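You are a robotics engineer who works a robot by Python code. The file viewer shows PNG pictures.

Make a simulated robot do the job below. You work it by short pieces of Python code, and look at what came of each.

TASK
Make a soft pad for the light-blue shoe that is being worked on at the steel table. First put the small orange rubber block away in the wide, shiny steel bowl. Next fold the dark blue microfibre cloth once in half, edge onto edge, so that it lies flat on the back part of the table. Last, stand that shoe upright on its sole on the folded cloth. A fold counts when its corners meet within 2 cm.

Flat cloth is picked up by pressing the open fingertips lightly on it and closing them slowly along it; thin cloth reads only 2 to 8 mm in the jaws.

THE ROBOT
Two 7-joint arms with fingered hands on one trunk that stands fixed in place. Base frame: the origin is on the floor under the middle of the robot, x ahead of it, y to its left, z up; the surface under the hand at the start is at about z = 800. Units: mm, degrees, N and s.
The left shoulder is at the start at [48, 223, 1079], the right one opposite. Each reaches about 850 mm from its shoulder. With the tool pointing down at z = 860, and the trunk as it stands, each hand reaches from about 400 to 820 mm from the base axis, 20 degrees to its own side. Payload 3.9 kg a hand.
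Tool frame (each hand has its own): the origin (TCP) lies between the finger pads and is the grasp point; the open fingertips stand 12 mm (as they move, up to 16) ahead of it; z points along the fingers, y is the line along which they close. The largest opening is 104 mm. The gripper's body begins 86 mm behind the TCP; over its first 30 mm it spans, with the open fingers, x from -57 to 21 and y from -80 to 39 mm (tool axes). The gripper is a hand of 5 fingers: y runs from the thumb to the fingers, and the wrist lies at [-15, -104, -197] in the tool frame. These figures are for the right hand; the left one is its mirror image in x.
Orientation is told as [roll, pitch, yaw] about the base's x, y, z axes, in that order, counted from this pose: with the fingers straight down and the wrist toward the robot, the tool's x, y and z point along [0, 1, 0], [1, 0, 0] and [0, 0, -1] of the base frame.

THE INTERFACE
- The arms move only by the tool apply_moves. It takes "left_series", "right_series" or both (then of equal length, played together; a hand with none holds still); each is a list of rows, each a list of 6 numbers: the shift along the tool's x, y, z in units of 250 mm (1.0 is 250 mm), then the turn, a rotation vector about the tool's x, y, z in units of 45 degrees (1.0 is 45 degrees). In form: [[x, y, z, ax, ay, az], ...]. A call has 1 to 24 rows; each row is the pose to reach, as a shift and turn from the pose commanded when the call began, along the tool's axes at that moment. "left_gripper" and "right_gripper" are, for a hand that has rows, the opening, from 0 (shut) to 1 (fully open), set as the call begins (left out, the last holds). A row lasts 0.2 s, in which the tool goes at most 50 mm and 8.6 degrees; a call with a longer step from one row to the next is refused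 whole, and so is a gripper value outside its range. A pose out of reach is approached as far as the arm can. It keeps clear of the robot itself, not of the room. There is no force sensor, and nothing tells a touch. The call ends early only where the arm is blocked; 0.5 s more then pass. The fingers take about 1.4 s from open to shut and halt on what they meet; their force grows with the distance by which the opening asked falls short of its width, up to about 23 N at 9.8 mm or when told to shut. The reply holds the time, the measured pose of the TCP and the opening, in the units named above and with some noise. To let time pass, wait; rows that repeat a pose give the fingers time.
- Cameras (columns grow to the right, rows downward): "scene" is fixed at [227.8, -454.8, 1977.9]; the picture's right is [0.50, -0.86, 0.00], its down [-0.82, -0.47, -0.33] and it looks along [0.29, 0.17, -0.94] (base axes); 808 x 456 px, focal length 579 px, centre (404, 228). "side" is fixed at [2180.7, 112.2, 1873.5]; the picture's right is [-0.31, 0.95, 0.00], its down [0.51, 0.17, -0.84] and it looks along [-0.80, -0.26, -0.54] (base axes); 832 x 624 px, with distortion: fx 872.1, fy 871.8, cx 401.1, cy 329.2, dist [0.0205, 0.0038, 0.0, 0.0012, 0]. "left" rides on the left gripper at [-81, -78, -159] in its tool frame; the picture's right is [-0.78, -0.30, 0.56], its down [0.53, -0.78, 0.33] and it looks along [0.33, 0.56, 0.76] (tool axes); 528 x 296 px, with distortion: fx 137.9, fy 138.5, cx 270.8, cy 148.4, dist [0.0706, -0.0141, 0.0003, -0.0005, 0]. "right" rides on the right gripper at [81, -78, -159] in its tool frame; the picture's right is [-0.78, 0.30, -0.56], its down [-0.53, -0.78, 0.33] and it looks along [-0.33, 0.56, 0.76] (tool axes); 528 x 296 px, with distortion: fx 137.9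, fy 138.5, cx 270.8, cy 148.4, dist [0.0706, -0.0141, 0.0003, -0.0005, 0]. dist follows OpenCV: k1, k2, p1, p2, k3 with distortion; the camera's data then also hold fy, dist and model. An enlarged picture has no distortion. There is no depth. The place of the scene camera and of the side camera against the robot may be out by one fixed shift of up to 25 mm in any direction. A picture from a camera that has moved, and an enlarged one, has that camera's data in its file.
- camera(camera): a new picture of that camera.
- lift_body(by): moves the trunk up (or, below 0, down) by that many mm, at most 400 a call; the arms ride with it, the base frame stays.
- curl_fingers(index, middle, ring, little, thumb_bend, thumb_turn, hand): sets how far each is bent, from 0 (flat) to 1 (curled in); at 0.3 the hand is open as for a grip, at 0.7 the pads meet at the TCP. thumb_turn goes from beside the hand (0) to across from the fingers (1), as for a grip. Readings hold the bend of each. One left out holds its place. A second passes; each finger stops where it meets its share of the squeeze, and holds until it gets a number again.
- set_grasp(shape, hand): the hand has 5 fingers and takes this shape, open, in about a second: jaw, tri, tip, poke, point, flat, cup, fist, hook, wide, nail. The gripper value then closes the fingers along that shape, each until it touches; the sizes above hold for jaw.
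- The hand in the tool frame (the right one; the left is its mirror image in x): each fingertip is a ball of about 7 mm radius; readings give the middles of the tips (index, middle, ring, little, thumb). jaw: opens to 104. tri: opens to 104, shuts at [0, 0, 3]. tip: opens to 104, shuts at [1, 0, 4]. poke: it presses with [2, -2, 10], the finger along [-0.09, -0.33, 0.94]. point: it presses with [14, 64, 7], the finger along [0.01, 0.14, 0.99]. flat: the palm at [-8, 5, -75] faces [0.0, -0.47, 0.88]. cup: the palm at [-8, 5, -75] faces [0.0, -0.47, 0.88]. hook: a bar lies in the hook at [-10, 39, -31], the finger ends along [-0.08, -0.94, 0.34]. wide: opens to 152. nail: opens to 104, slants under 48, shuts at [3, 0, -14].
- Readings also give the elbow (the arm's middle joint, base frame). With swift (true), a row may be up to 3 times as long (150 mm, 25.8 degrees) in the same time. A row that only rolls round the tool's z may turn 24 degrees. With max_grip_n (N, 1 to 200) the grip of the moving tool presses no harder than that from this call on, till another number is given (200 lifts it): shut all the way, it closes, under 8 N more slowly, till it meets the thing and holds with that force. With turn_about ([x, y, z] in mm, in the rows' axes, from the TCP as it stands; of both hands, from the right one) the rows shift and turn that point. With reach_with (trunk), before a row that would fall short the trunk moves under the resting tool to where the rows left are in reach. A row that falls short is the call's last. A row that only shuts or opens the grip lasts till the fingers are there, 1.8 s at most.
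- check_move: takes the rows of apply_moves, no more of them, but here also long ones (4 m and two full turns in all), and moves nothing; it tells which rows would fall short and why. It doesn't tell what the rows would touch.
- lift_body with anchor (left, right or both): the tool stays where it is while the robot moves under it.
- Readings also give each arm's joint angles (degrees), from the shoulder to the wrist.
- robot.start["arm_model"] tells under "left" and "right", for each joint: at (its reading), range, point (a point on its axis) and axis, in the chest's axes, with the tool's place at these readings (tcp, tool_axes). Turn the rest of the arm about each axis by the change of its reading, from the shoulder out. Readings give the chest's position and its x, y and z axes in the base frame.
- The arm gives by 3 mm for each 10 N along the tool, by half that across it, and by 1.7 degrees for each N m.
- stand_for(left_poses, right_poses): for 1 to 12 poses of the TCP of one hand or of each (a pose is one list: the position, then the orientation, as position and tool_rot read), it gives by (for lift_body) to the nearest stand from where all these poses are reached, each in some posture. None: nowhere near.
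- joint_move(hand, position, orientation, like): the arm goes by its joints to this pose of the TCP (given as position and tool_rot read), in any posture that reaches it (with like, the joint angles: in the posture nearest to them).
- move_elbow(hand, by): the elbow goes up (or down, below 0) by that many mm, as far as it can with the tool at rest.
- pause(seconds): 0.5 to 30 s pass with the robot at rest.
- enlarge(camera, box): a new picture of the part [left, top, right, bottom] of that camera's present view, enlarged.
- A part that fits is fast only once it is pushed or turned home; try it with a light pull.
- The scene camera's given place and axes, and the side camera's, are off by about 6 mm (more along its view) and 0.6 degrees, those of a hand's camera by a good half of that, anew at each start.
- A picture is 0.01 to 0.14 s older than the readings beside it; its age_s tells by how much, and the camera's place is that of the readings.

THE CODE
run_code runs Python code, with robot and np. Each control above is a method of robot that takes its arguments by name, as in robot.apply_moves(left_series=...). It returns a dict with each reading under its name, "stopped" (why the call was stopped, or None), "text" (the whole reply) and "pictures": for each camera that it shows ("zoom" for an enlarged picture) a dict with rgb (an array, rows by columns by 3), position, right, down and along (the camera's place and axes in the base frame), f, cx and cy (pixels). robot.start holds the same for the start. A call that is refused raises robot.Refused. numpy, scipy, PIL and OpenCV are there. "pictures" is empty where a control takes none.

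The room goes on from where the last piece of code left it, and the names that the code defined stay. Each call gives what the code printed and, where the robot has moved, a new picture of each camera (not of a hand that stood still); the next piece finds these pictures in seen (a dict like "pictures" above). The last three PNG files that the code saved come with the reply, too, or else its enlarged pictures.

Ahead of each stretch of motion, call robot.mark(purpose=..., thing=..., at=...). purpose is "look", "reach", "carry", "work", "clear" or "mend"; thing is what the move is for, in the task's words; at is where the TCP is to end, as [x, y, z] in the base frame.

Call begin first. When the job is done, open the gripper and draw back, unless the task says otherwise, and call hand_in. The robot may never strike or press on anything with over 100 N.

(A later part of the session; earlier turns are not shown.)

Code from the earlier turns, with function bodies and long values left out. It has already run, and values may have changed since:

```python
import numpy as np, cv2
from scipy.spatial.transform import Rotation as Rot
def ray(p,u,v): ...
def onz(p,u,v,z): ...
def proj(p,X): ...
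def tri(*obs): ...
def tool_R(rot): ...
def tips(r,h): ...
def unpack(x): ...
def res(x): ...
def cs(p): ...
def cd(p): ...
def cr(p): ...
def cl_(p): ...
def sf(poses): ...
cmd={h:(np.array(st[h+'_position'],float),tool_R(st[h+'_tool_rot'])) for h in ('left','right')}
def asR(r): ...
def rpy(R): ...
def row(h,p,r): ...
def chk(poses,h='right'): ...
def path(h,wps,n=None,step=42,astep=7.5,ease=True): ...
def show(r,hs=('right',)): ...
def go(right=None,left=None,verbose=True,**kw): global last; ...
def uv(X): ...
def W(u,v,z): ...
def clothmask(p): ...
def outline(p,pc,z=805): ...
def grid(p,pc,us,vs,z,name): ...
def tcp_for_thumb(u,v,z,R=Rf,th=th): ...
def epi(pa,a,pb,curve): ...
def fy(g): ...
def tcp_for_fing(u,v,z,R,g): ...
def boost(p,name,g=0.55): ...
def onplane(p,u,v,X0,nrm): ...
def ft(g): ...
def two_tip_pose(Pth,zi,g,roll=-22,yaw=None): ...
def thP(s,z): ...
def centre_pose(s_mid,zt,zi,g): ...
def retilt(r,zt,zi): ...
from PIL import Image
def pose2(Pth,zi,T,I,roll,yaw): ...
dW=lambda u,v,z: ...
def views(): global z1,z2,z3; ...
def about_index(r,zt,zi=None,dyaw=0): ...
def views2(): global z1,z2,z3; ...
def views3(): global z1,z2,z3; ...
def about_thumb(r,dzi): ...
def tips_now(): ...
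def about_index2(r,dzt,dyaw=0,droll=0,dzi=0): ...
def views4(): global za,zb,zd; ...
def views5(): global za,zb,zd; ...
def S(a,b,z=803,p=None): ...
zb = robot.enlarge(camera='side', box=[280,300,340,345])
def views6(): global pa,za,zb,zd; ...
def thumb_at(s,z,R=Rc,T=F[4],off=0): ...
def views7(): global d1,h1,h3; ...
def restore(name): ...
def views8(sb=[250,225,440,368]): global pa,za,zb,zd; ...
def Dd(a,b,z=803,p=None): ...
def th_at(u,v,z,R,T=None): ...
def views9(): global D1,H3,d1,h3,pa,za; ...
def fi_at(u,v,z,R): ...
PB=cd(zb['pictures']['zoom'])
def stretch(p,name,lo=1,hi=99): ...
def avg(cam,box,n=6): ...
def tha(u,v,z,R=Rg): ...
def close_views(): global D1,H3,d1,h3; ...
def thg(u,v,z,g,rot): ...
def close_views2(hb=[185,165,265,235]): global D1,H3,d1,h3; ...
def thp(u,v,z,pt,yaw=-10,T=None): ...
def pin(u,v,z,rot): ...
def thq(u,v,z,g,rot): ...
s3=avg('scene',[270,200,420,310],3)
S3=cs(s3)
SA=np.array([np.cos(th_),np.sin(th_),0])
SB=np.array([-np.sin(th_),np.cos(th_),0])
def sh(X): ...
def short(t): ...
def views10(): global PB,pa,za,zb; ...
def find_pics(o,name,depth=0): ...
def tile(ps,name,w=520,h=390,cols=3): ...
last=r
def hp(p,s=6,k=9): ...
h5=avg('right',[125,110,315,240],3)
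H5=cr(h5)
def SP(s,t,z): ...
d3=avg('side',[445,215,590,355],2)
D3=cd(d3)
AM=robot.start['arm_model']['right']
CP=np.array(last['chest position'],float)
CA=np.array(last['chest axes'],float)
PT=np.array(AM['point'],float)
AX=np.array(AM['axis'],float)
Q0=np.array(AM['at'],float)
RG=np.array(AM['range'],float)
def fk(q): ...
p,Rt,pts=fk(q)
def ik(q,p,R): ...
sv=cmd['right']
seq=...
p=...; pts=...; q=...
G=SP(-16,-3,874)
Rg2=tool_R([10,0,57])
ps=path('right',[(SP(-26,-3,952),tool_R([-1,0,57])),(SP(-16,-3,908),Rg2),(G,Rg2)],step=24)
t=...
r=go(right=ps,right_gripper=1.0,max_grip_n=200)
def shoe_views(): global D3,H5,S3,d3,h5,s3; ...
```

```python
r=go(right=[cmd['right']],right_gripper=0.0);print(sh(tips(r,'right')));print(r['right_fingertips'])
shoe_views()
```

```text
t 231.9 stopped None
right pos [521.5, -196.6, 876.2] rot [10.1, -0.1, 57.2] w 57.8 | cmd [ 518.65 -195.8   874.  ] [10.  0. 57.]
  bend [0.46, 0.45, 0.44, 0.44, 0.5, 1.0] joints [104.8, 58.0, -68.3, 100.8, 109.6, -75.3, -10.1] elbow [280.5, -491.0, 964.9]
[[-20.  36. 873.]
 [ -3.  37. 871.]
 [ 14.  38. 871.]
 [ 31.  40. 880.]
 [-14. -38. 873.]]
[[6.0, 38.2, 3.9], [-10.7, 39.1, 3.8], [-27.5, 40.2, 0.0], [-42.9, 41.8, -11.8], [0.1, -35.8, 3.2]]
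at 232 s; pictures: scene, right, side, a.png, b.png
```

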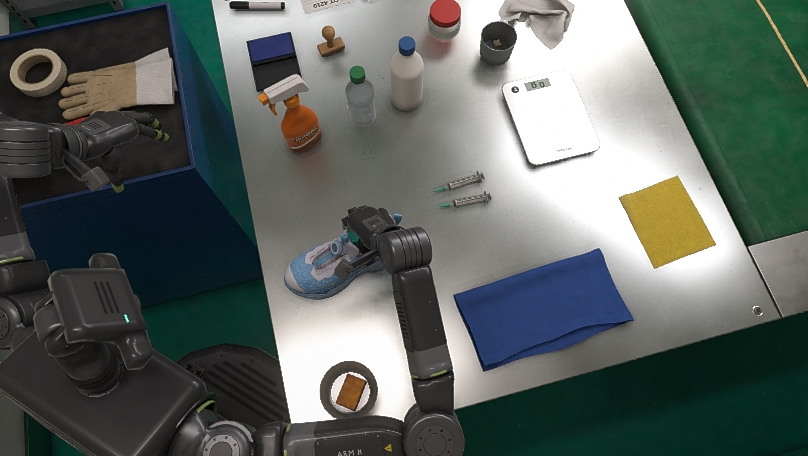

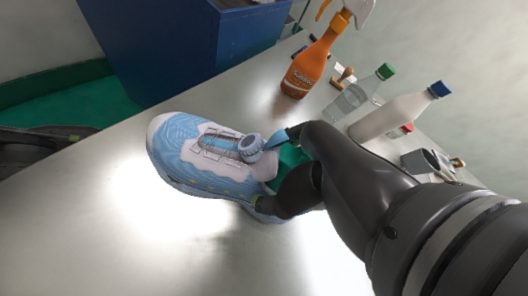

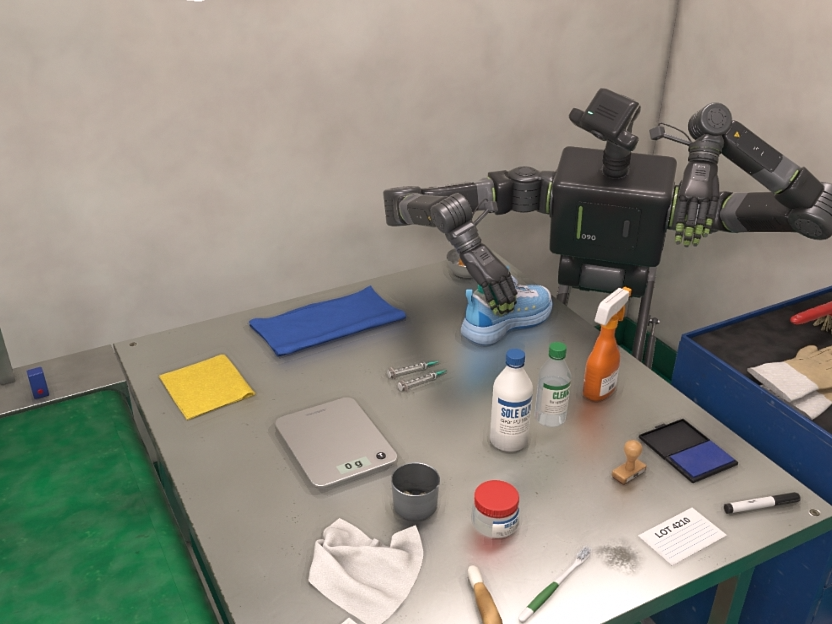

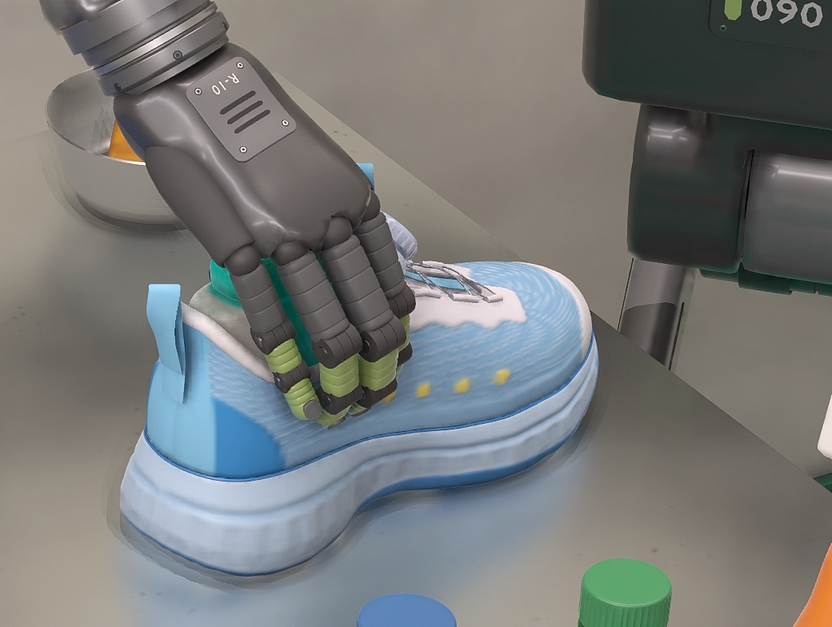

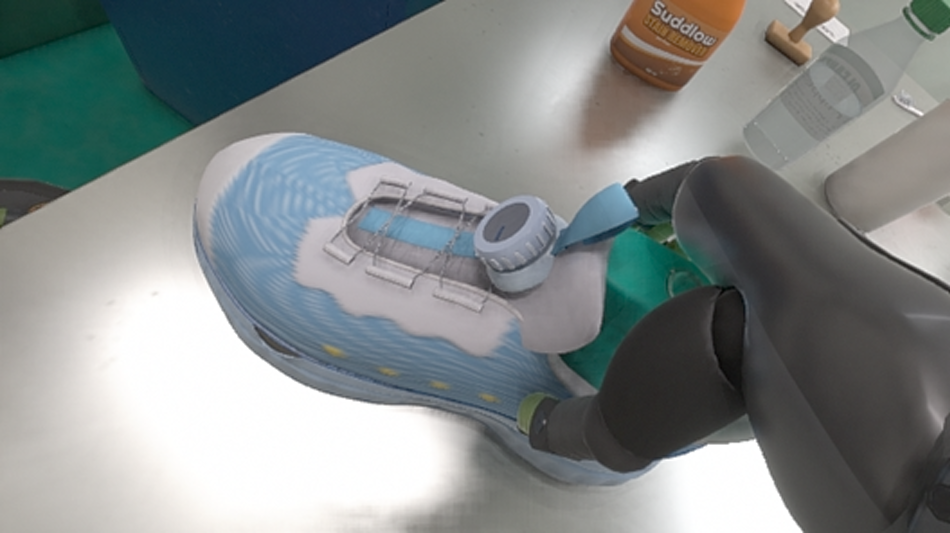

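```python
Pg=np.array(last['right_position']);Rgr=tool_R(last['right_tool_rot']);h5ref=h5
def in_hand(s,t,z): return Rgr.T@(SP(s,t,z)-Pg)
robot.mark(purpose='carry',thing='light-blue shoe',at=[float(x) for x in W(110,100,882)])
ps=[(G+[0,0,10],Rg2),(G+[0,0,25],Rg2),(G+[0,0,38],Rg2)]
r=go(right=ps);print(r['right_fingertips'])
shoe_views()
def flow(a,b,pts):
    ga=cv2.cvtColor(np.clip(a['rgb'],0,255).astype(np.uint8),cv2.COLOR_RGB2GRAY);gb=cv2.cvtColor(np.clip(b['rgb'],0,255).astype(np.uint8),cv2.COLOR_RGB2GRAY);out=[]
    for x,y in pts:
        x=int(x/1.8);y=int(y/1.8);T=ga[y-14:y+14,x-14:x+14];Sx=gb[max(0,y-40):y+40,max(0,x-40):x+40]
        m=cv2.matchTemplate(Sx,T,cv2.TM_CCOEFF_NORMED);_,mv,_,ml=cv2.minMaxLoc(m);out.append((ml[0]+max(0,x-40)-(x-14),ml[1]+max(0,y-40)-(y-14),round(mv,2)))
    return out
FP=[(515,232),(375,215),(340,345),(560,335),(255,175)]
print(flow(h5ref,h5,FP),h5['f'])
```

```text
t 233.1 stopped None
right pos [520.4, -195.7, 913.3] rot [10.1, -0.2, 57.1] w 55.5 | cmd [ 518.65 -195.8   912.  ] [10.  0. 57.]
  bend [0.47, 0.46, 0.46, 0.45, 0.5, 0.99] joints [111.2, 56.7, -69.2, 98.7, 112.6, -78.7, -8.4] elbow [287.5, -486.9, 983.6]
[[4.9, 37.1, 5.1], [-10.7, 37.3, 4.0], [-28.2, 38.5, -0.4], [-41.3, 40.3, -12.2], [1.1, -36.6, 2.8]]
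[(-11, -1, 0.78), (3, 6, 0.86), (4, 2, 0.93), (-11, -3, 0.93), (9, 12, 0.9)] 248.0
at 233 s; pictures: scene, right, side, a.png, b.png
```

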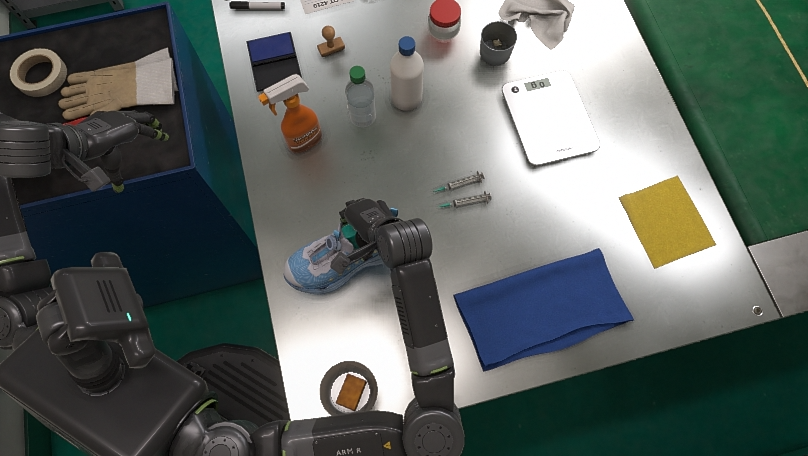

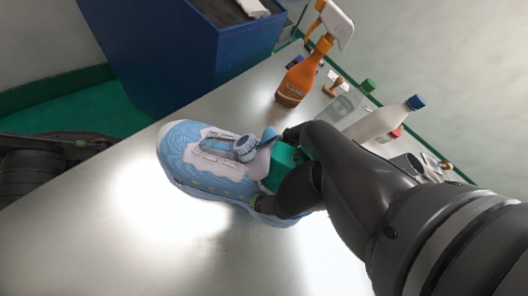

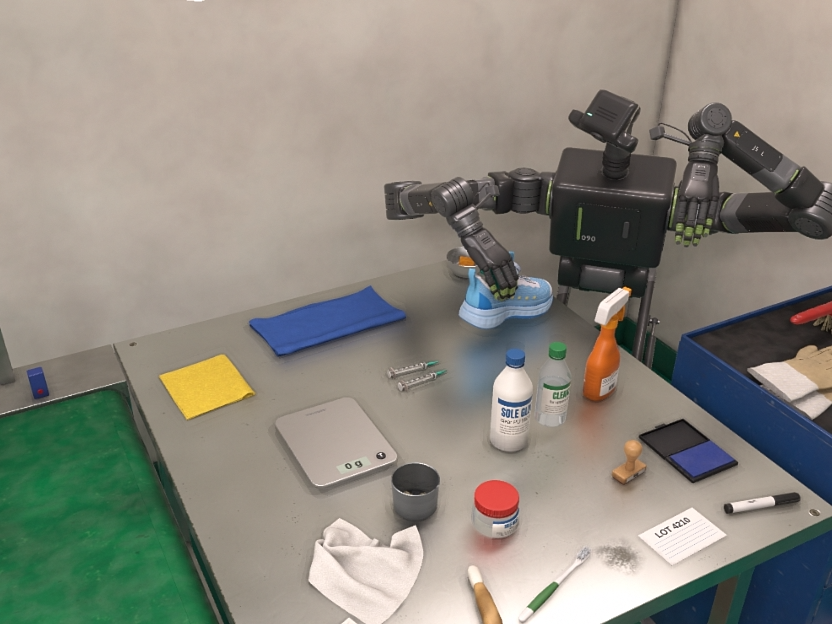

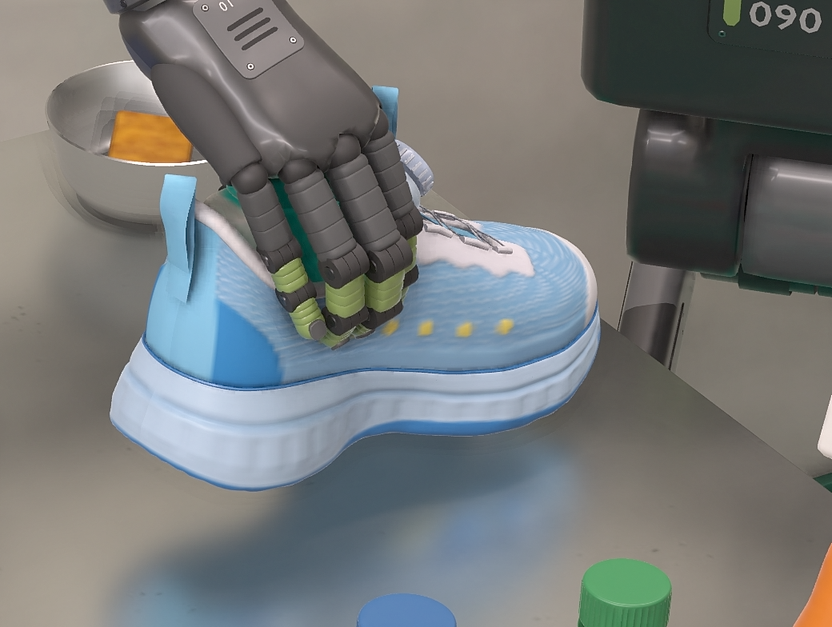

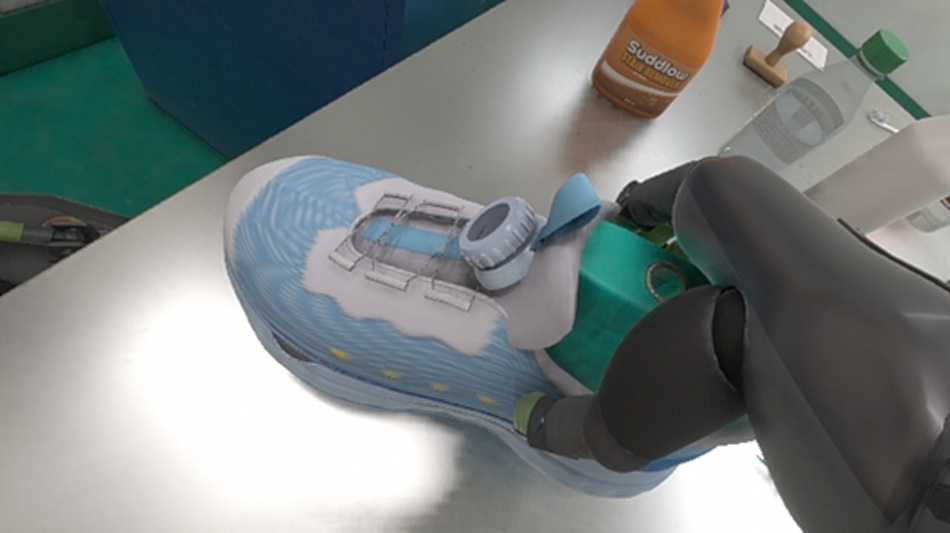

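```python
from scipy.optimize import least_squares
h5b=h5
shoe_views()
print('creep',flow(h5b,h5,[(495,230),(380,225),(345,350),(540,330),(270,195)]))
print(robot.camera(camera='right')['text'][:200])
Pn_=np.array(last['right_position']);Rn_=tool_R(last['right_tool_rot'])
H5r=cr(h5ref)
def ray_pt(P,a,b,z): return onz(P,a,b,z)
# features before the lift (pixel, assumed height) and after
hand=[((515,232),915,(-11,-1)),((375,215),868,(3,6)),((340,345),845,(4,2)),((560,335),915,(-11,-3)),((255,175),850,(9,12))]
obs=[]
for (a,b),z,(dx,dy) in hand:
    X=onz(H5r,a/1.8,b/1.8,z);obs.append((X,H5,np.array([a/1.8+dx,b/1.8+dy]),1.0))
for X,(dx,dy) in ((SP(75,0,937),(16,-109)),(SP(-36,1,956),(20,-77)),(onz(D3,501,377,845),(4,-51)),(onz(D3,462,386,846),(1,-56)),(onz(D3,423,391,847),(3,-62))):
    obs.append((X,D3,proj(D3,X)[0]+[dx,dy],0.6))
def shoeT(x,X): return Rot.from_rotvec(np.radians(x[0]*SA+x[1]*SB+x[2]*np.array([0,0,1.]))).as_matrix()@(X-Pg)+Pg+x[3]*SA+x[4]*SB+np.array([0,0,x[5]])
res=least_squares(lambda x:np.concatenate([(proj(P,shoeT(x,X))[0]-px)*w for X,P,px,w in obs]),np.zeros(6));xs=res.x
print('roll about s, about t, yaw, ds, dt, dz',xs.round(1),'rms',np.sqrt(np.mean(res.fun**2)).round(2))
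print([shoeT(xs,SP(s,0,z))[2].round(1) for s,z in ((70,800),(-130,800),(-180,812))])
```

```text
creep [(0, 0, 1.0), (0, 0, 1.0), (0, 0, 1.0), (0, 0, 1.0), (0, 0, 1.0)]
taken
roll about s, about t, yaw, ds, dt, dz [ 0.3 -6.5 -1.5 -1.9 -0.3 36.9] rms 0.85
[np.float64(846.9), np.float64(824.2), np.float64(830.4)]
at 233 s; pictures: a.png, b.png
```

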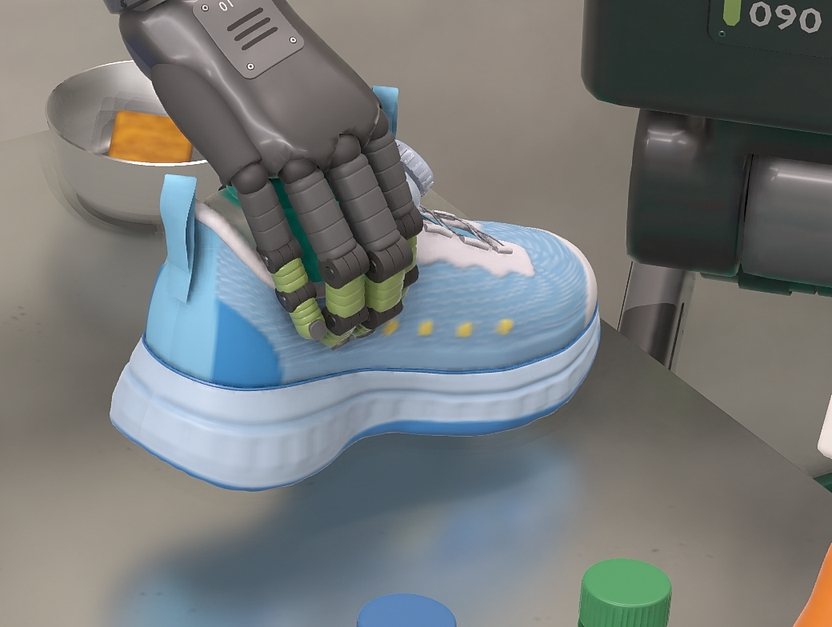

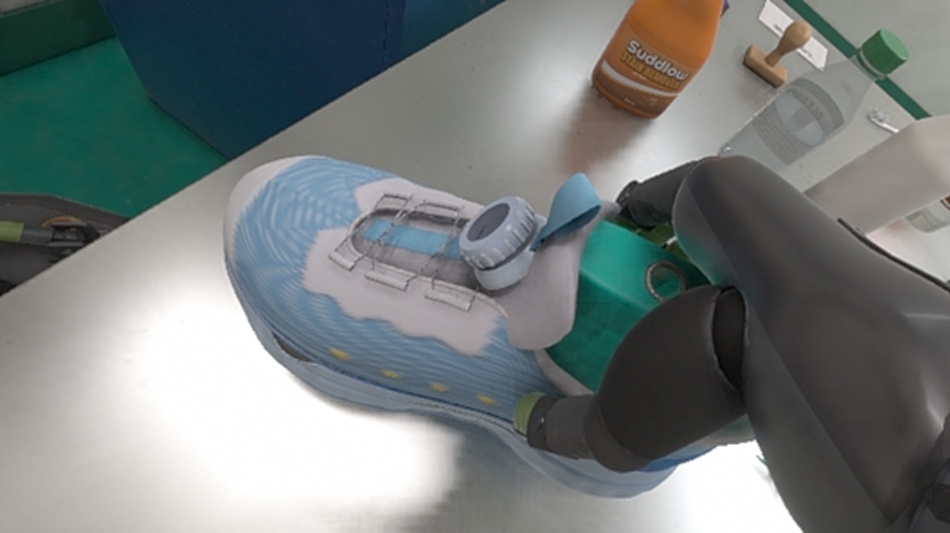

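```python
def hand_for_shoe(xs,Pn_,Rn_,uc,vc,ang_uv,zsole):
    """hand pose that stands the shoe level with the middle of its heel at (uc,vc), toe toward ang_uv"""
    Rsh=Rot.from_rotvec(np.radians(xs[0]*SA+xs[1]*SB+xs[2]*np.array([0,0,1.]))).as_matrix()
    ref=SP(30,-2,800.3);cur=shoeT(xs,ref)
    heel_dir=ang_uv+180-45.4
    Rt=Rot.from_euler('z',heel_dir+33.0,degrees=True).as_matrix()
    D=Rt@Rsh.T
    return W(uc,vc,zsole)+D@(Pn_-cur),D@Rn_,(lambda X: W(uc,vc,zsole)+Rt@(X-ref))
FOOT=[(-182,16),(-176,-8),(-157,-32),(-131,-48),(-101,-54),(-72,-49),(-45,-39),(-22,-38),(2,-46),(29,-48),(54,-41),(69,-26),(76,-5),(74,15),(55,38),(25,45),(-2,39),(-24,30),(-50,34),(-75,48),(-106,53),(-138,48),(-171,30)]
za = robot.enlarge(camera='scene', box=[430,215,680,385]);pa=cs(za['pictures']['zoom'])
im=(255*(za['pictures']['zoom']['rgb']/255.)**0.6).astype(np.uint8).copy()
for (uc,vc,ang),c in (((63,92,16),(255,255,0)),):
    Pp,Rp,mp=hand_for_shoe(xs,Pn_,Rn_,uc,vc,ang,807.5)
    pts=np.array([proj(pa,mp(SP(s,t,800.3)))[0] for s,t in FOOT]).round().astype(np.int32);cv2.polylines(im,[pts],True,c,1,cv2.LINE_AA)
    print(uv(Pp).round(1),np.round(rpy(Rp),1))
Image.fromarray(im).save('a.png')
rp=rpy(Rp)
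wps=[(G+dW(6,-14,50),tool_R([14,0,44])),(W(-70,255,930),tool_R([16.5,0,0])),(W(35,160,930),tool_R([16.5,0,-62])),(Pp+dW(-3,3,30),Rp)]
ps=path('right',wps,step=42,astep=7.6)
print(len(ps),chk(ps[:24]).split('\n')[0][:200]);print(chk([w for w in wps]+[(Pp,Rp),(Pp+[0,0,110],Rp)]).split('\n')[0][:300])
q=np.array(last['right_joint angles'],float)
for p,R in ps+[(Pp,Rp)]:
    q,e=ik(q,p,R);pts=fk(q)[2];print(uv(p)[0].round(0),np.round(rpy(R)),q.round(0),'elbow',pts[3].round(0),round(e,3))
```

```text
[[104.1 103.4 883.5]] [  16.6   -0.  -117.8]
24 every row is in reach
every row is in reach
[-163.  322.  916.] [11. -0. 53.] [111.  59. -69. 100. 112. -78.  -5.] elbow [ 281. -489.  985.] 0.0
[-159.  314.  923.] [13. -0. 46.] [112.  61. -69. 102. 111. -77.   3.] elbow [ 268. -497.  987.] 0.0
[-151.  306.  925.] [14. -0. 38.] [113.  64. -70. 104. 108. -75.  10.] elbow [ 254. -505.  988.] 0.0
[-137.  298.  927.] [15. -0. 30.] [114.  67. -70. 106. 105. -74.  17.] elbow [ 241. -513.  988.] 0.0
[-120.  288.  928.] [15. -0. 23.] [115.  69. -71. 107. 102. -74.  23.] elbow [ 228. -519.  988.] 0.0
[-102.  277.  929.] [16. -0. 15.] [115.  71. -72. 107.  98. -74.  29.] elbow [ 216. -523.  988.] 0.0
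[-84. 266. 930.] [16. -0.  7.] [116.  73. -72. 108.  95. -75.  35.] elbow [ 206. -527.  988.] 0.0
[-69. 254. 930.] [17.  0. -1.] [117.  75. -72. 108.  91. -76.  42.] elbow [ 197. -531.  987.] 0.0
[-55. 242. 930.] [17.  0. -8.] [117.  76. -73. 110.  87. -77.  49.] elbow [ 189. -533.  987.] 0.0
[-41. 230. 930.] [ 17.  -0. -16.] [118.  77. -73. 110.  83. -79.  55.] elbow [ 183. -535.  987.] 0.0
[-27. 217. 930.] [ 17.   0. -24.] [118.  78. -74. 111.  79. -82.  62.] elbow [ 179. -536.  986.] 0.0
[-13. 204. 930.] [ 16.   0. -32.] [119.  78. -74. 111.  75. -85.  68.] elbow [ 177. -537.  987.] 0.0
[ -0. 192. 930.] [ 17.   0. -39.] [119.  78. -75. 110.  71. -88.  74.] elbow [ 177. -537.  987.] 0.0
[ 13. 180. 930.] [ 17.   0. -47.] [119.  78. -75. 110.  68. -92.  79.] elbow [ 179. -536.  988.] 0.0
[ 25. 169. 930.] [ 16.   0. -55.] [119.  77. -76. 109.  65. -95.  85.] elbow [ 183. -535.  989.] 0.0
[ 36. 159. 930.] [ 17.  -0. -63.] [120.  76. -76. 107.  62. -99.  91.] elbow [ 190. -533.  990.] 0.0
[ 46. 150. 929.] [ 17.  -0. -70.] [ 120.   75.  -77.  105.   60. -103.   96.] elbow [ 198. -530.  992.] 0.0
[ 57. 142. 928.] [ 17.  -0. -78.] [ 120.   73.  -78.  103.   57. -107.  101.] elbow [ 206. -527.  993.] 0.0
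[ 66. 134. 926.] [ 17.  -0. -86.] [ 119.   71.  -78.  100.   55. -111.  106.] elbow [ 216. -523.  995.] 0.0
[ 76. 126. 923.] [ 17.  -0. -94.] [ 119.   69.  -79.   97.   54. -114.  111.] elbow [ 226. -519.  996.] 0.0
[ 84. 119. 920.] [  17.   -0. -101.] [ 124.   67.  -87.   93.   55. -115.  118.] elbow [ 233. -514. 1008.] 0.006
[ 93. 113. 917.] [  17.   -0. -109.] [ 131.   65.  -98.   89.   59. -115.  124.] elbow [ 239. -508. 1025.] 0.006
[ 99. 108. 915.] [  17.   -0. -115.] [ 135.   63. -104.   85.   62. -115.  129.] elbow [ 245. -502. 1037.] 0.002
[101. 106. 914.] [  17.   -0. -118.] [ 136.   62. -107.   83.   63. -115.  131.] elbow [ 249. -499. 1042.] 0.001
[104. 103. 884.] [  17.   -0. -118.] [ 133.   63. -108.   85.   63. -112.  134.] elbow [ 245. -503. 1031.] 0.0
at 233 s; pictures: scene, side, a.png
```

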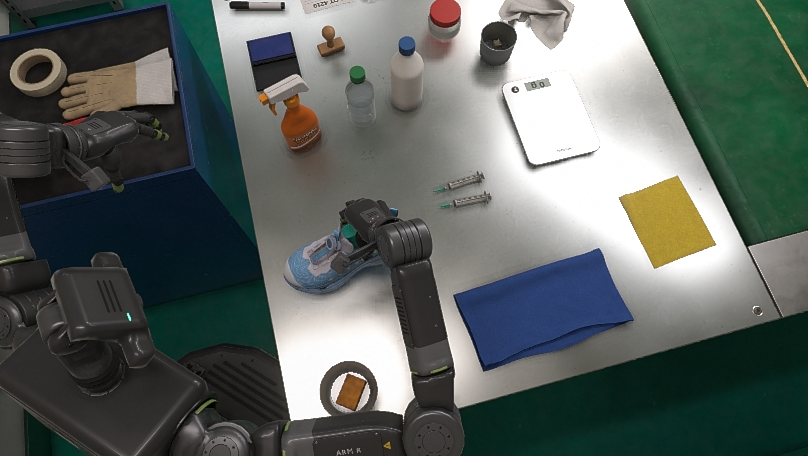

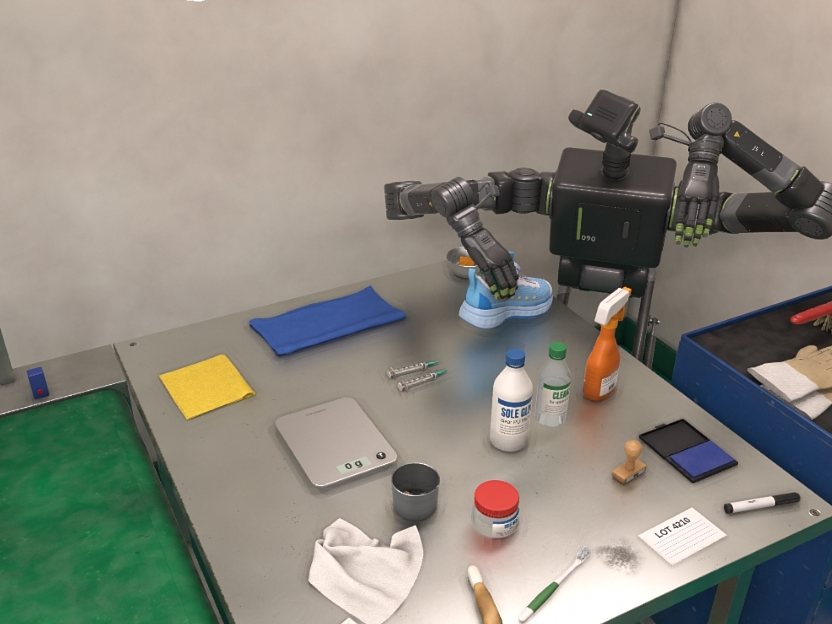

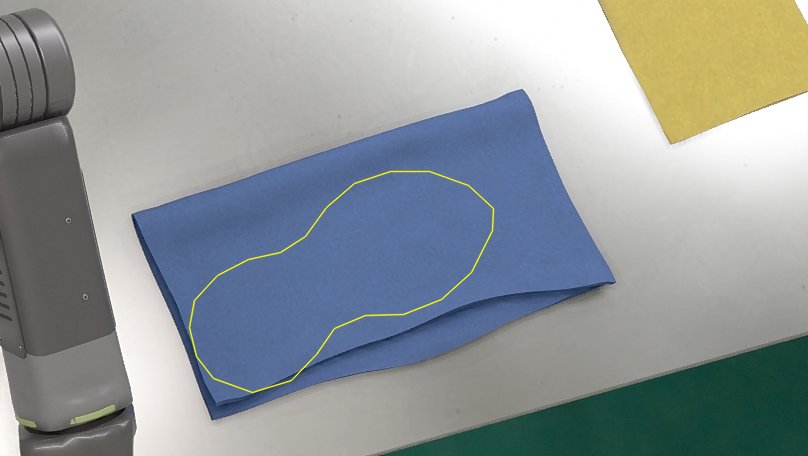

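```python
Pp,Rp,mp=hand_for_shoe(xs,Pn_,Rn_,68,97,15,807.5)
wps=[(G+dW(6,-14,50),tool_R([14,0,44])),(W(-70,255,930),tool_R([16.5,0,0])),(W(37,162,930),tool_R([16.5,0,-62])),(Pp+dW(-1,1,30),Rp)]
ps=path('right',wps,step=42,astep=7.7)
t=chk(ps);print(len(ps),t[:60]);assert t.startswith('every') and len(ps)<=24
robot.mark(purpose='carry',thing='light-blue shoe',at=[float(x) for x in Pp])
r=go(right=ps);print(r['right_fingertips'])
h5=avg('right',[125,70,345,240],2);H5=cr(h5)
print('in-hand shift',flow(h5b,h5,[(495,230),(380,225),(345,350),(540,330),(270,195)]))
def views11():
    global za,zb,pa,PB
    za = robot.enlarge(camera='scene', box=[430,215,680,385]);pa=cs(za['pictures']['zoom']);boost(za['pictures']['zoom'],'a.png',0.7)
    zb = robot.enlarge(camera='side', box=[240,235,420,370]);PB=cd(zb['pictures']['zoom']);boost(zb['pictures']['zoom'],'b.png',0.7)
views11();Image.fromarray(cv2.resize((255*(h5['rgb']/255.)**0.7).astype(np.uint8),None,fx=1.8,fy=1.8,interpolation=cv2.INTER_CUBIC)).save('c.png')
```

```text
23 every row is in reach
right fingertips at the last pose, as 
t 238.2 stopped None
right pos [555.1, -543.9, 912.8] rot [15.9, 0.2, -118.8] w 53.3 | cmd [ 554.49 -542.39  913.52] [  16.62   -0.   -118.77]
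  bend [0.47, 0.46, 0.45, 0.44, 0.51, 1.0] joints [129.3, 60.3, -100.9, 79.8, 60.5, -116.2, 130.5] elbow [255.1, -497.7, 1040.1]
[[5.6, 37.1, 4.0], [-10.7, 37.3, 4.0], [-27.6, 40.1, -0.3], [-43.9, 43.7, -13.1], [-0.3, -36.2, 3.0]]
in-hand shift [(-10, 5, 0.7), (1, 10, 0.85), (4, 7, 0.84), (-8, 1, 0.95), (4, 18, 0.75)]
at 238 s; pictures: scene, right, side, a.png, b.png, c.png
```

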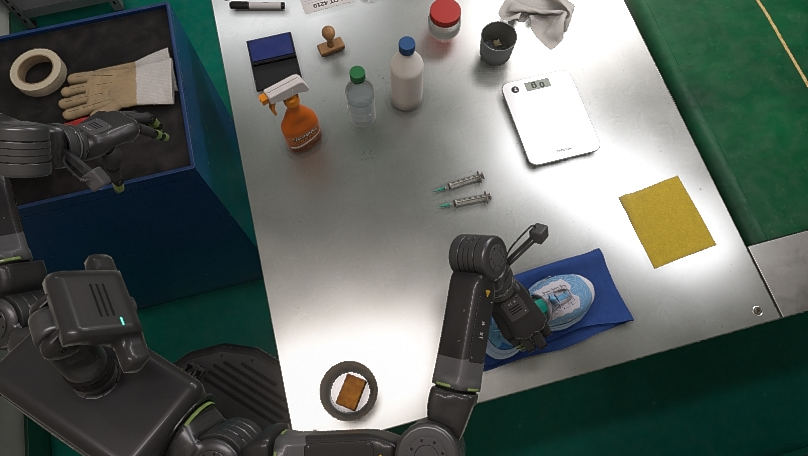

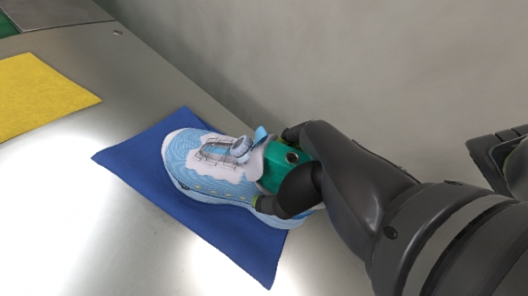

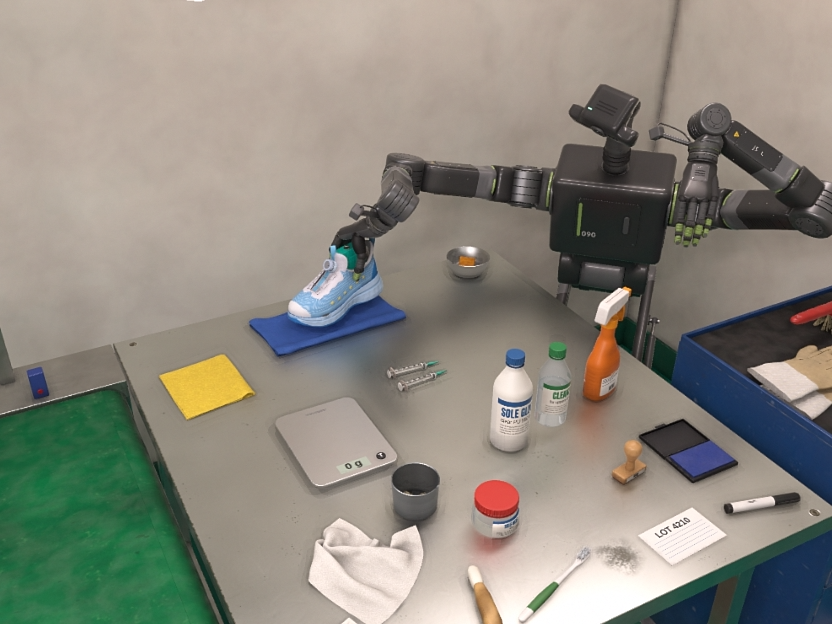

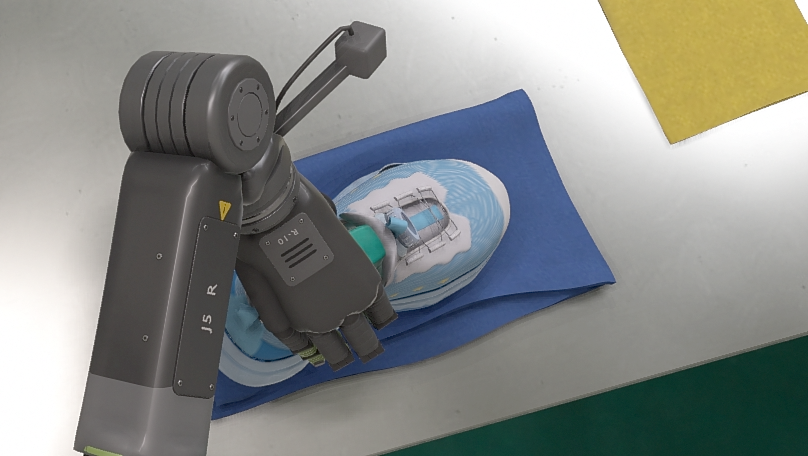

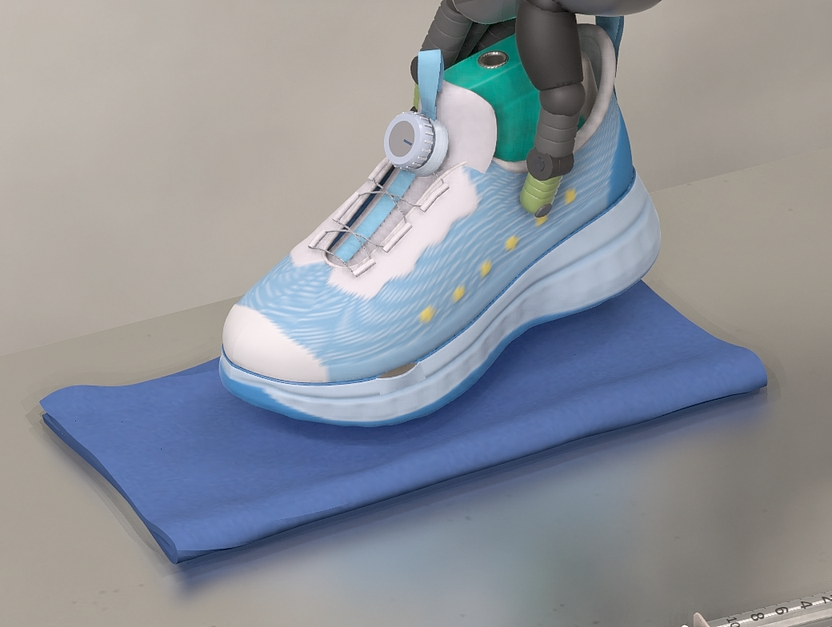

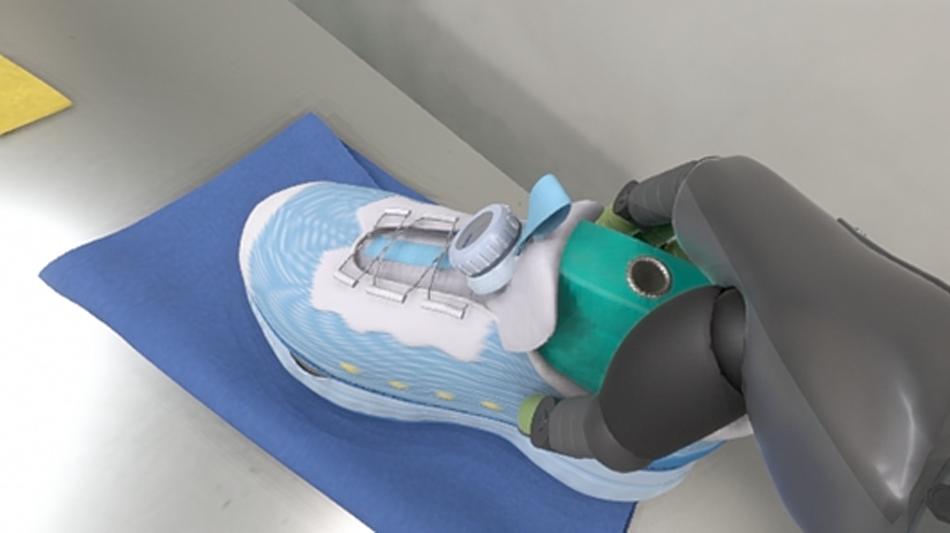

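```python
dotsS=[(355,349),(394,329),(428,304),(463,279),(500,257)]
dotsH0=[(333,352),(387,373),(438,386),(487,399)]
dots=[]
for a,b in zip(dotsS,dotsH0):
    X,e=tri((S3,*a),(H5r,b[0]/1.8+0.5,b[1]/1.8-4));dots.append(X);print(sh(X),np.round(e,1))
dsd=[(427,314),(459,293),(485,269),(512,243)];dh=[(349,369),(398,386),(444,396),(491,406)]
obs=[]
for X,a,b,b0 in zip(dots,dsd,dh,dotsH0):
    obs.append((X,PB,np.array(a),0.6));obs.append((X,H5,proj(H5r,X)[0]+(np.array(b)-b0)/1.8,1.0))
for X,a in ((SP(0,0,934.5),(493,60)),(SP(-61,2,915),(403,140)),(SP(-36,1,956),(431,53))): obs.append((X,PB,np.array(a),0.6))
for (a,b),z,d1_,d2_ in zip([(515,232),(375,215),(340,345),(560,335),(255,175)],[915,868,845,915,850],[(-11,-1),(3,6),(4,2),(-11,-3),(9,12)],[(-10,5),(1,10),(4,7),(-8,1),(4,18)]):
    X=onz(H5r,a/1.8,b/1.8,z);obs.append((X,H5,np.array([a/1.8,b/1.8])+d1_+np.array(d2_),0.6))
Pn_=np.array(last['right_position']);Rn_=tool_R(last['right_tool_rot'])
def shoeN(x,X):
    Xh=Rgr.T@(Rot.from_rotvec(np.radians(x[0]*SA+x[1]*SB+x[2]*np.array([0,0,1.]))).as_matrix()@(X-Pg)+x[3]*SA+x[4]*SB+np.array([0,0,x[5]]))
    return Pn_+Rn_@Xh
res=least_squares(lambda x:np.concatenate([(proj(P,shoeN(x,X))[0]-px)*w for X,P,px,w in obs]),np.zeros(6),loss='soft_l1');x2=res.x
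print('in-hand change',x2.round(1),'rms',np.sqrt(np.mean(res.fun**2)).round(2))
for s,t in ((70,0),(30,-45),(30,42),(-105,-50),(-105,50),(-140,0)): print((s,t),uv(shoeN(x2,SP(s,t,800.3))).round(1))
im=(255*(zb['pictures']['zoom']['rgb']/255.)**0.7).astype(np.uint8).copy()
pts=np.array([proj(PB,shoeN(x2,SP(s,t,803)))[0] for s,t in FOOT]).round().astype(np.int32);cv2.polylines(im,[pts],True,(255,255,0),1,cv2.LINE_AA);Image.fromarray(im).save('a.png')
im=(255*(za['pictures']['zoom']['rgb']/255.)**0.7).astype(np.uint8).copy()
pts=np.array([proj(pa,shoeN(x2,SP(s,t,806)))[0] for s,t in FOOT]).round().astype(np.int32);cv2.polylines(im,[pts],True,(255,255,0),1,cv2.LINE_AA);Image.fromarray(im).save('b.png')
```

```text
[[-93. -49. 865.]] [1. 1.]
[[-73. -50. 873.]] [0.7 0.7]
[[-55. -51. 892.]] [0.4 0.4]
[[-34. -42. 868.]] [1.4 1.4]
in-hand change [  7.3 -10.3   3.3  -2.   11.7  -6.1] rms 6.18
(70, 0) [[ 35.3  57.6 838.9]]
(30, -45) [[ 57.9 112.8 830.1]]
(30, 42) [[ 87.   31.5 840.7]]
(-105, -50) [[183.3 161.5 818.4]]
(-105, 50) [[216.8  68.1 830.7]]
(-140, 0) [[233.  126.3 821.7]]
at 238 s; pictures: a.png, b.png
```

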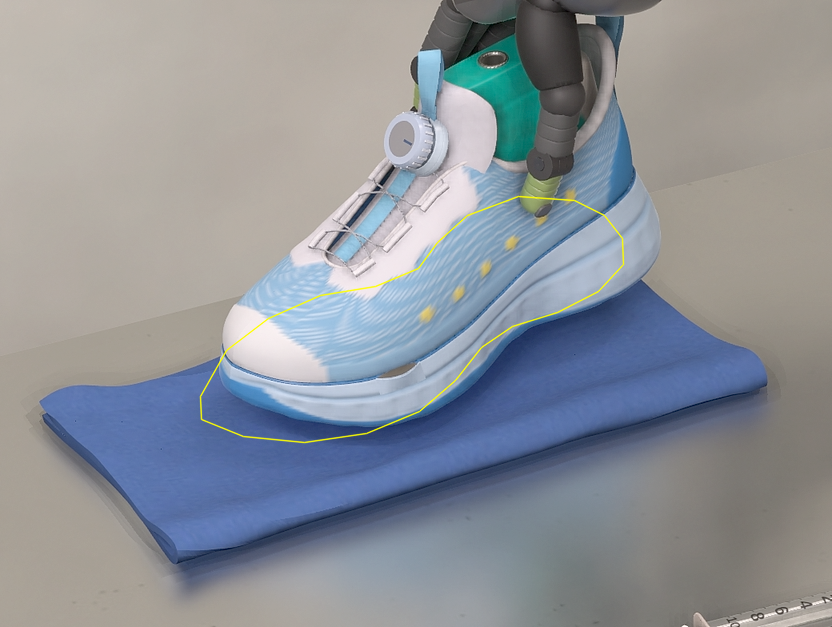

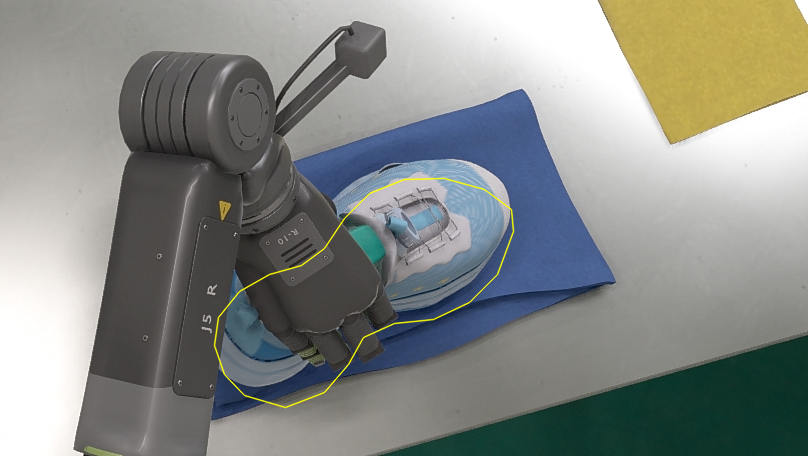

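```python
s6=avg('scene',[490,255,610,345],3);S6=cs(s6);boost(s6,'a.png',0.8)
d6=avg('side',[280,235,392,335],3);D6=cd(d6);boost(d6,'b.png',0.8)
boost(s3,'c.png',0.8)
```

```text
at 238 s; pictures: a.png, b.png, c.png
```

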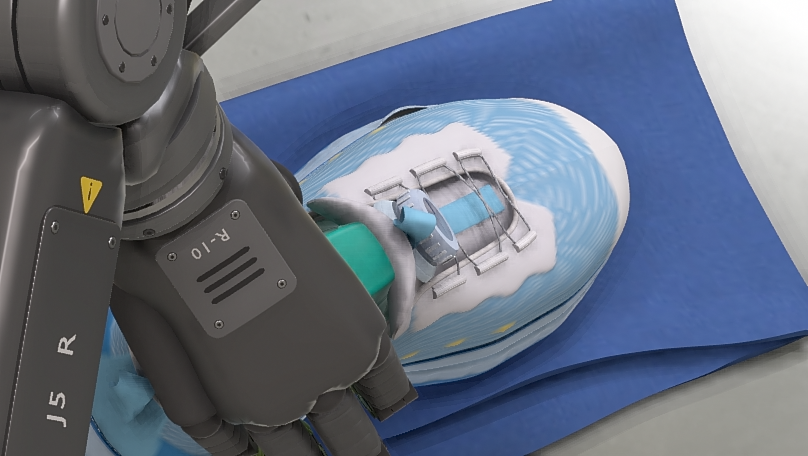

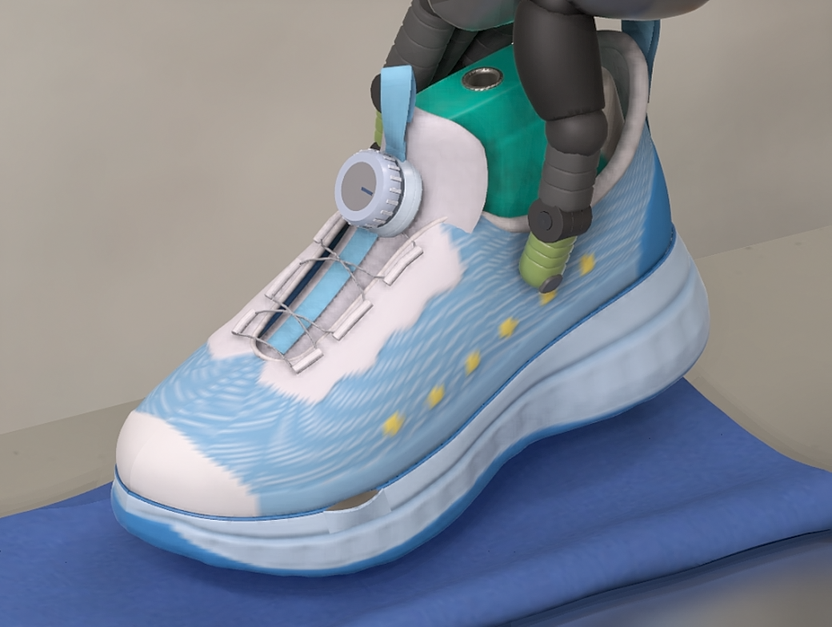

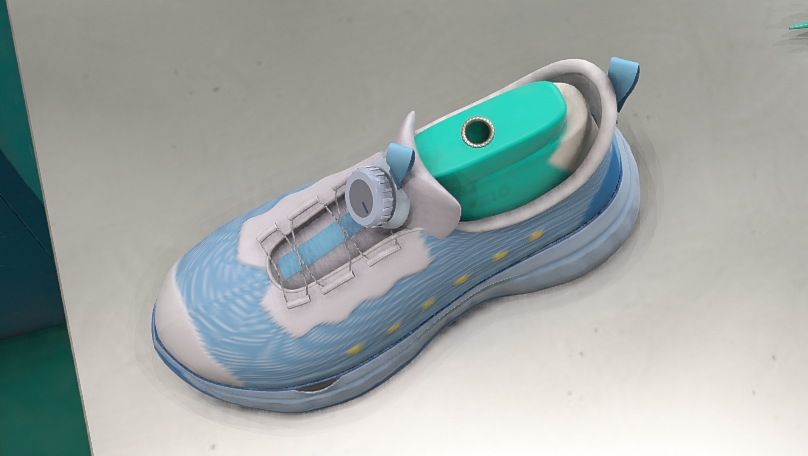

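```python
D3o=cd(robot.enlarge(camera='side',box=[445,255,573,351])['pictures']['zoom'])
FE=[ # before: scene, side ; now: scene, side ; start guess
 ((478,131),(319,163),None,(482,78),(0,0,934)),
 ((359,197),None,None,(357,185),(-61,2,915)),
 ((297,299),None,(468,155),(307,361),(-115,-18,868)),
 ((337,279),None,(428,168),(353,319),(-92,-18,877)),
 ((383,255),None,(383,187),(403,265),(-65,-18,888)),
 ((268,240),(562,238),(524,240),(243,322),(-115,22,868)),
 ((307,213),(525,235),(491,262),(281,282),(-92,22,877)),
 (None,(482,234),(448,285),(326,229),(-65,22,888)),
 ((355,349),None,None,(393,424),(-95,-43,846)),((394,329),None,None,(436,396),(-75,-42,847)),((428,304),None,None,(472,363),(-55,-40,848)),((463,279),None,None,(508,327),(-35,-38,850)),((537,235),None,None,(588,262),(5,-33,853)),
 (None,(578,340),(506,327),None,(-95,45,846)),(None,(528,351),(456,344),None,(-75,42,847)),(None,(481,356),(409,355),None,(-55,36,848))]
def resid(v):
    x=v[:6];out=[]
    for i,f in enumerate(FE):
        X=SP(*v[6+3*i:9+3*i]);Xn=shoeN(x,X)
        for P,px,Y in ((S3,f[0],X),(D3o,f[1],X),(S6,f[2],Xn),(D6,f[3],Xn)):
            if px is not None: out.append(proj(P,Y)[0]-px)
        out.append(0.05*(v[6+3*i:9+3*i]-f[4]))
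    return np.concatenate(out)
res=least_squares(resid,np.r_[0,-11,0,0,0,0,np.ravel([f[4] for f in FE])].astype(float),loss='soft_l1');x2=res.x[:6]
print('in-hand change',x2.round(1),'rms',np.sqrt(np.mean(res.fun**2)).round(2))
for s,t in ((70,0),(30,-45),(30,42),(-105,-50),(-105,50),(-140,0)): print((s,t),uv(shoeN(x2,SP(s,t,800.3))).round(1))
im=(255*(zb['pictures']['zoom']['rgb']/255.)**0.7).astype(np.uint8).copy()
pts=np.array([proj(PB,shoeN(x2,SP(s,t,803)))[0] for s,t in FOOT]).round().astype(np.int32);cv2.polylines(im,[pts],True,(255,255,0),1,cv2.LINE_AA);Image.fromarray(im).save('a.png')
im=(255*(za['pictures']['zoom']['rgb']/255.)**0.7).astype(np.uint8).copy()
pts=np.array([proj(pa,shoeN(x2,SP(s,t,806)))[0] for s,t in FOOT]).round().astype(np.int32);cv2.polylines(im,[pts],True,(255,255,0),1,cv2.LINE_AA);Image.fromarray(im).save('b.png')
```

```text
in-hand change [  3.6 -13.5   0.9   2.3   6.5  -3.2] rms 1.33
(70, 0) [[ 23.1  68.1 845.5]]
(30, -45) [[ 47.5 122.5 837.6]]
(30, 42) [[ 73.6  39.7 842.5]]
(-105, -50) [[174.  166.5 819.2]]
(-105, 50) [[203.9  71.2 824.8]]
(-140, 0) [[222.1 129.  817.3]]
at 238 s; pictures: a.png, b.png
```

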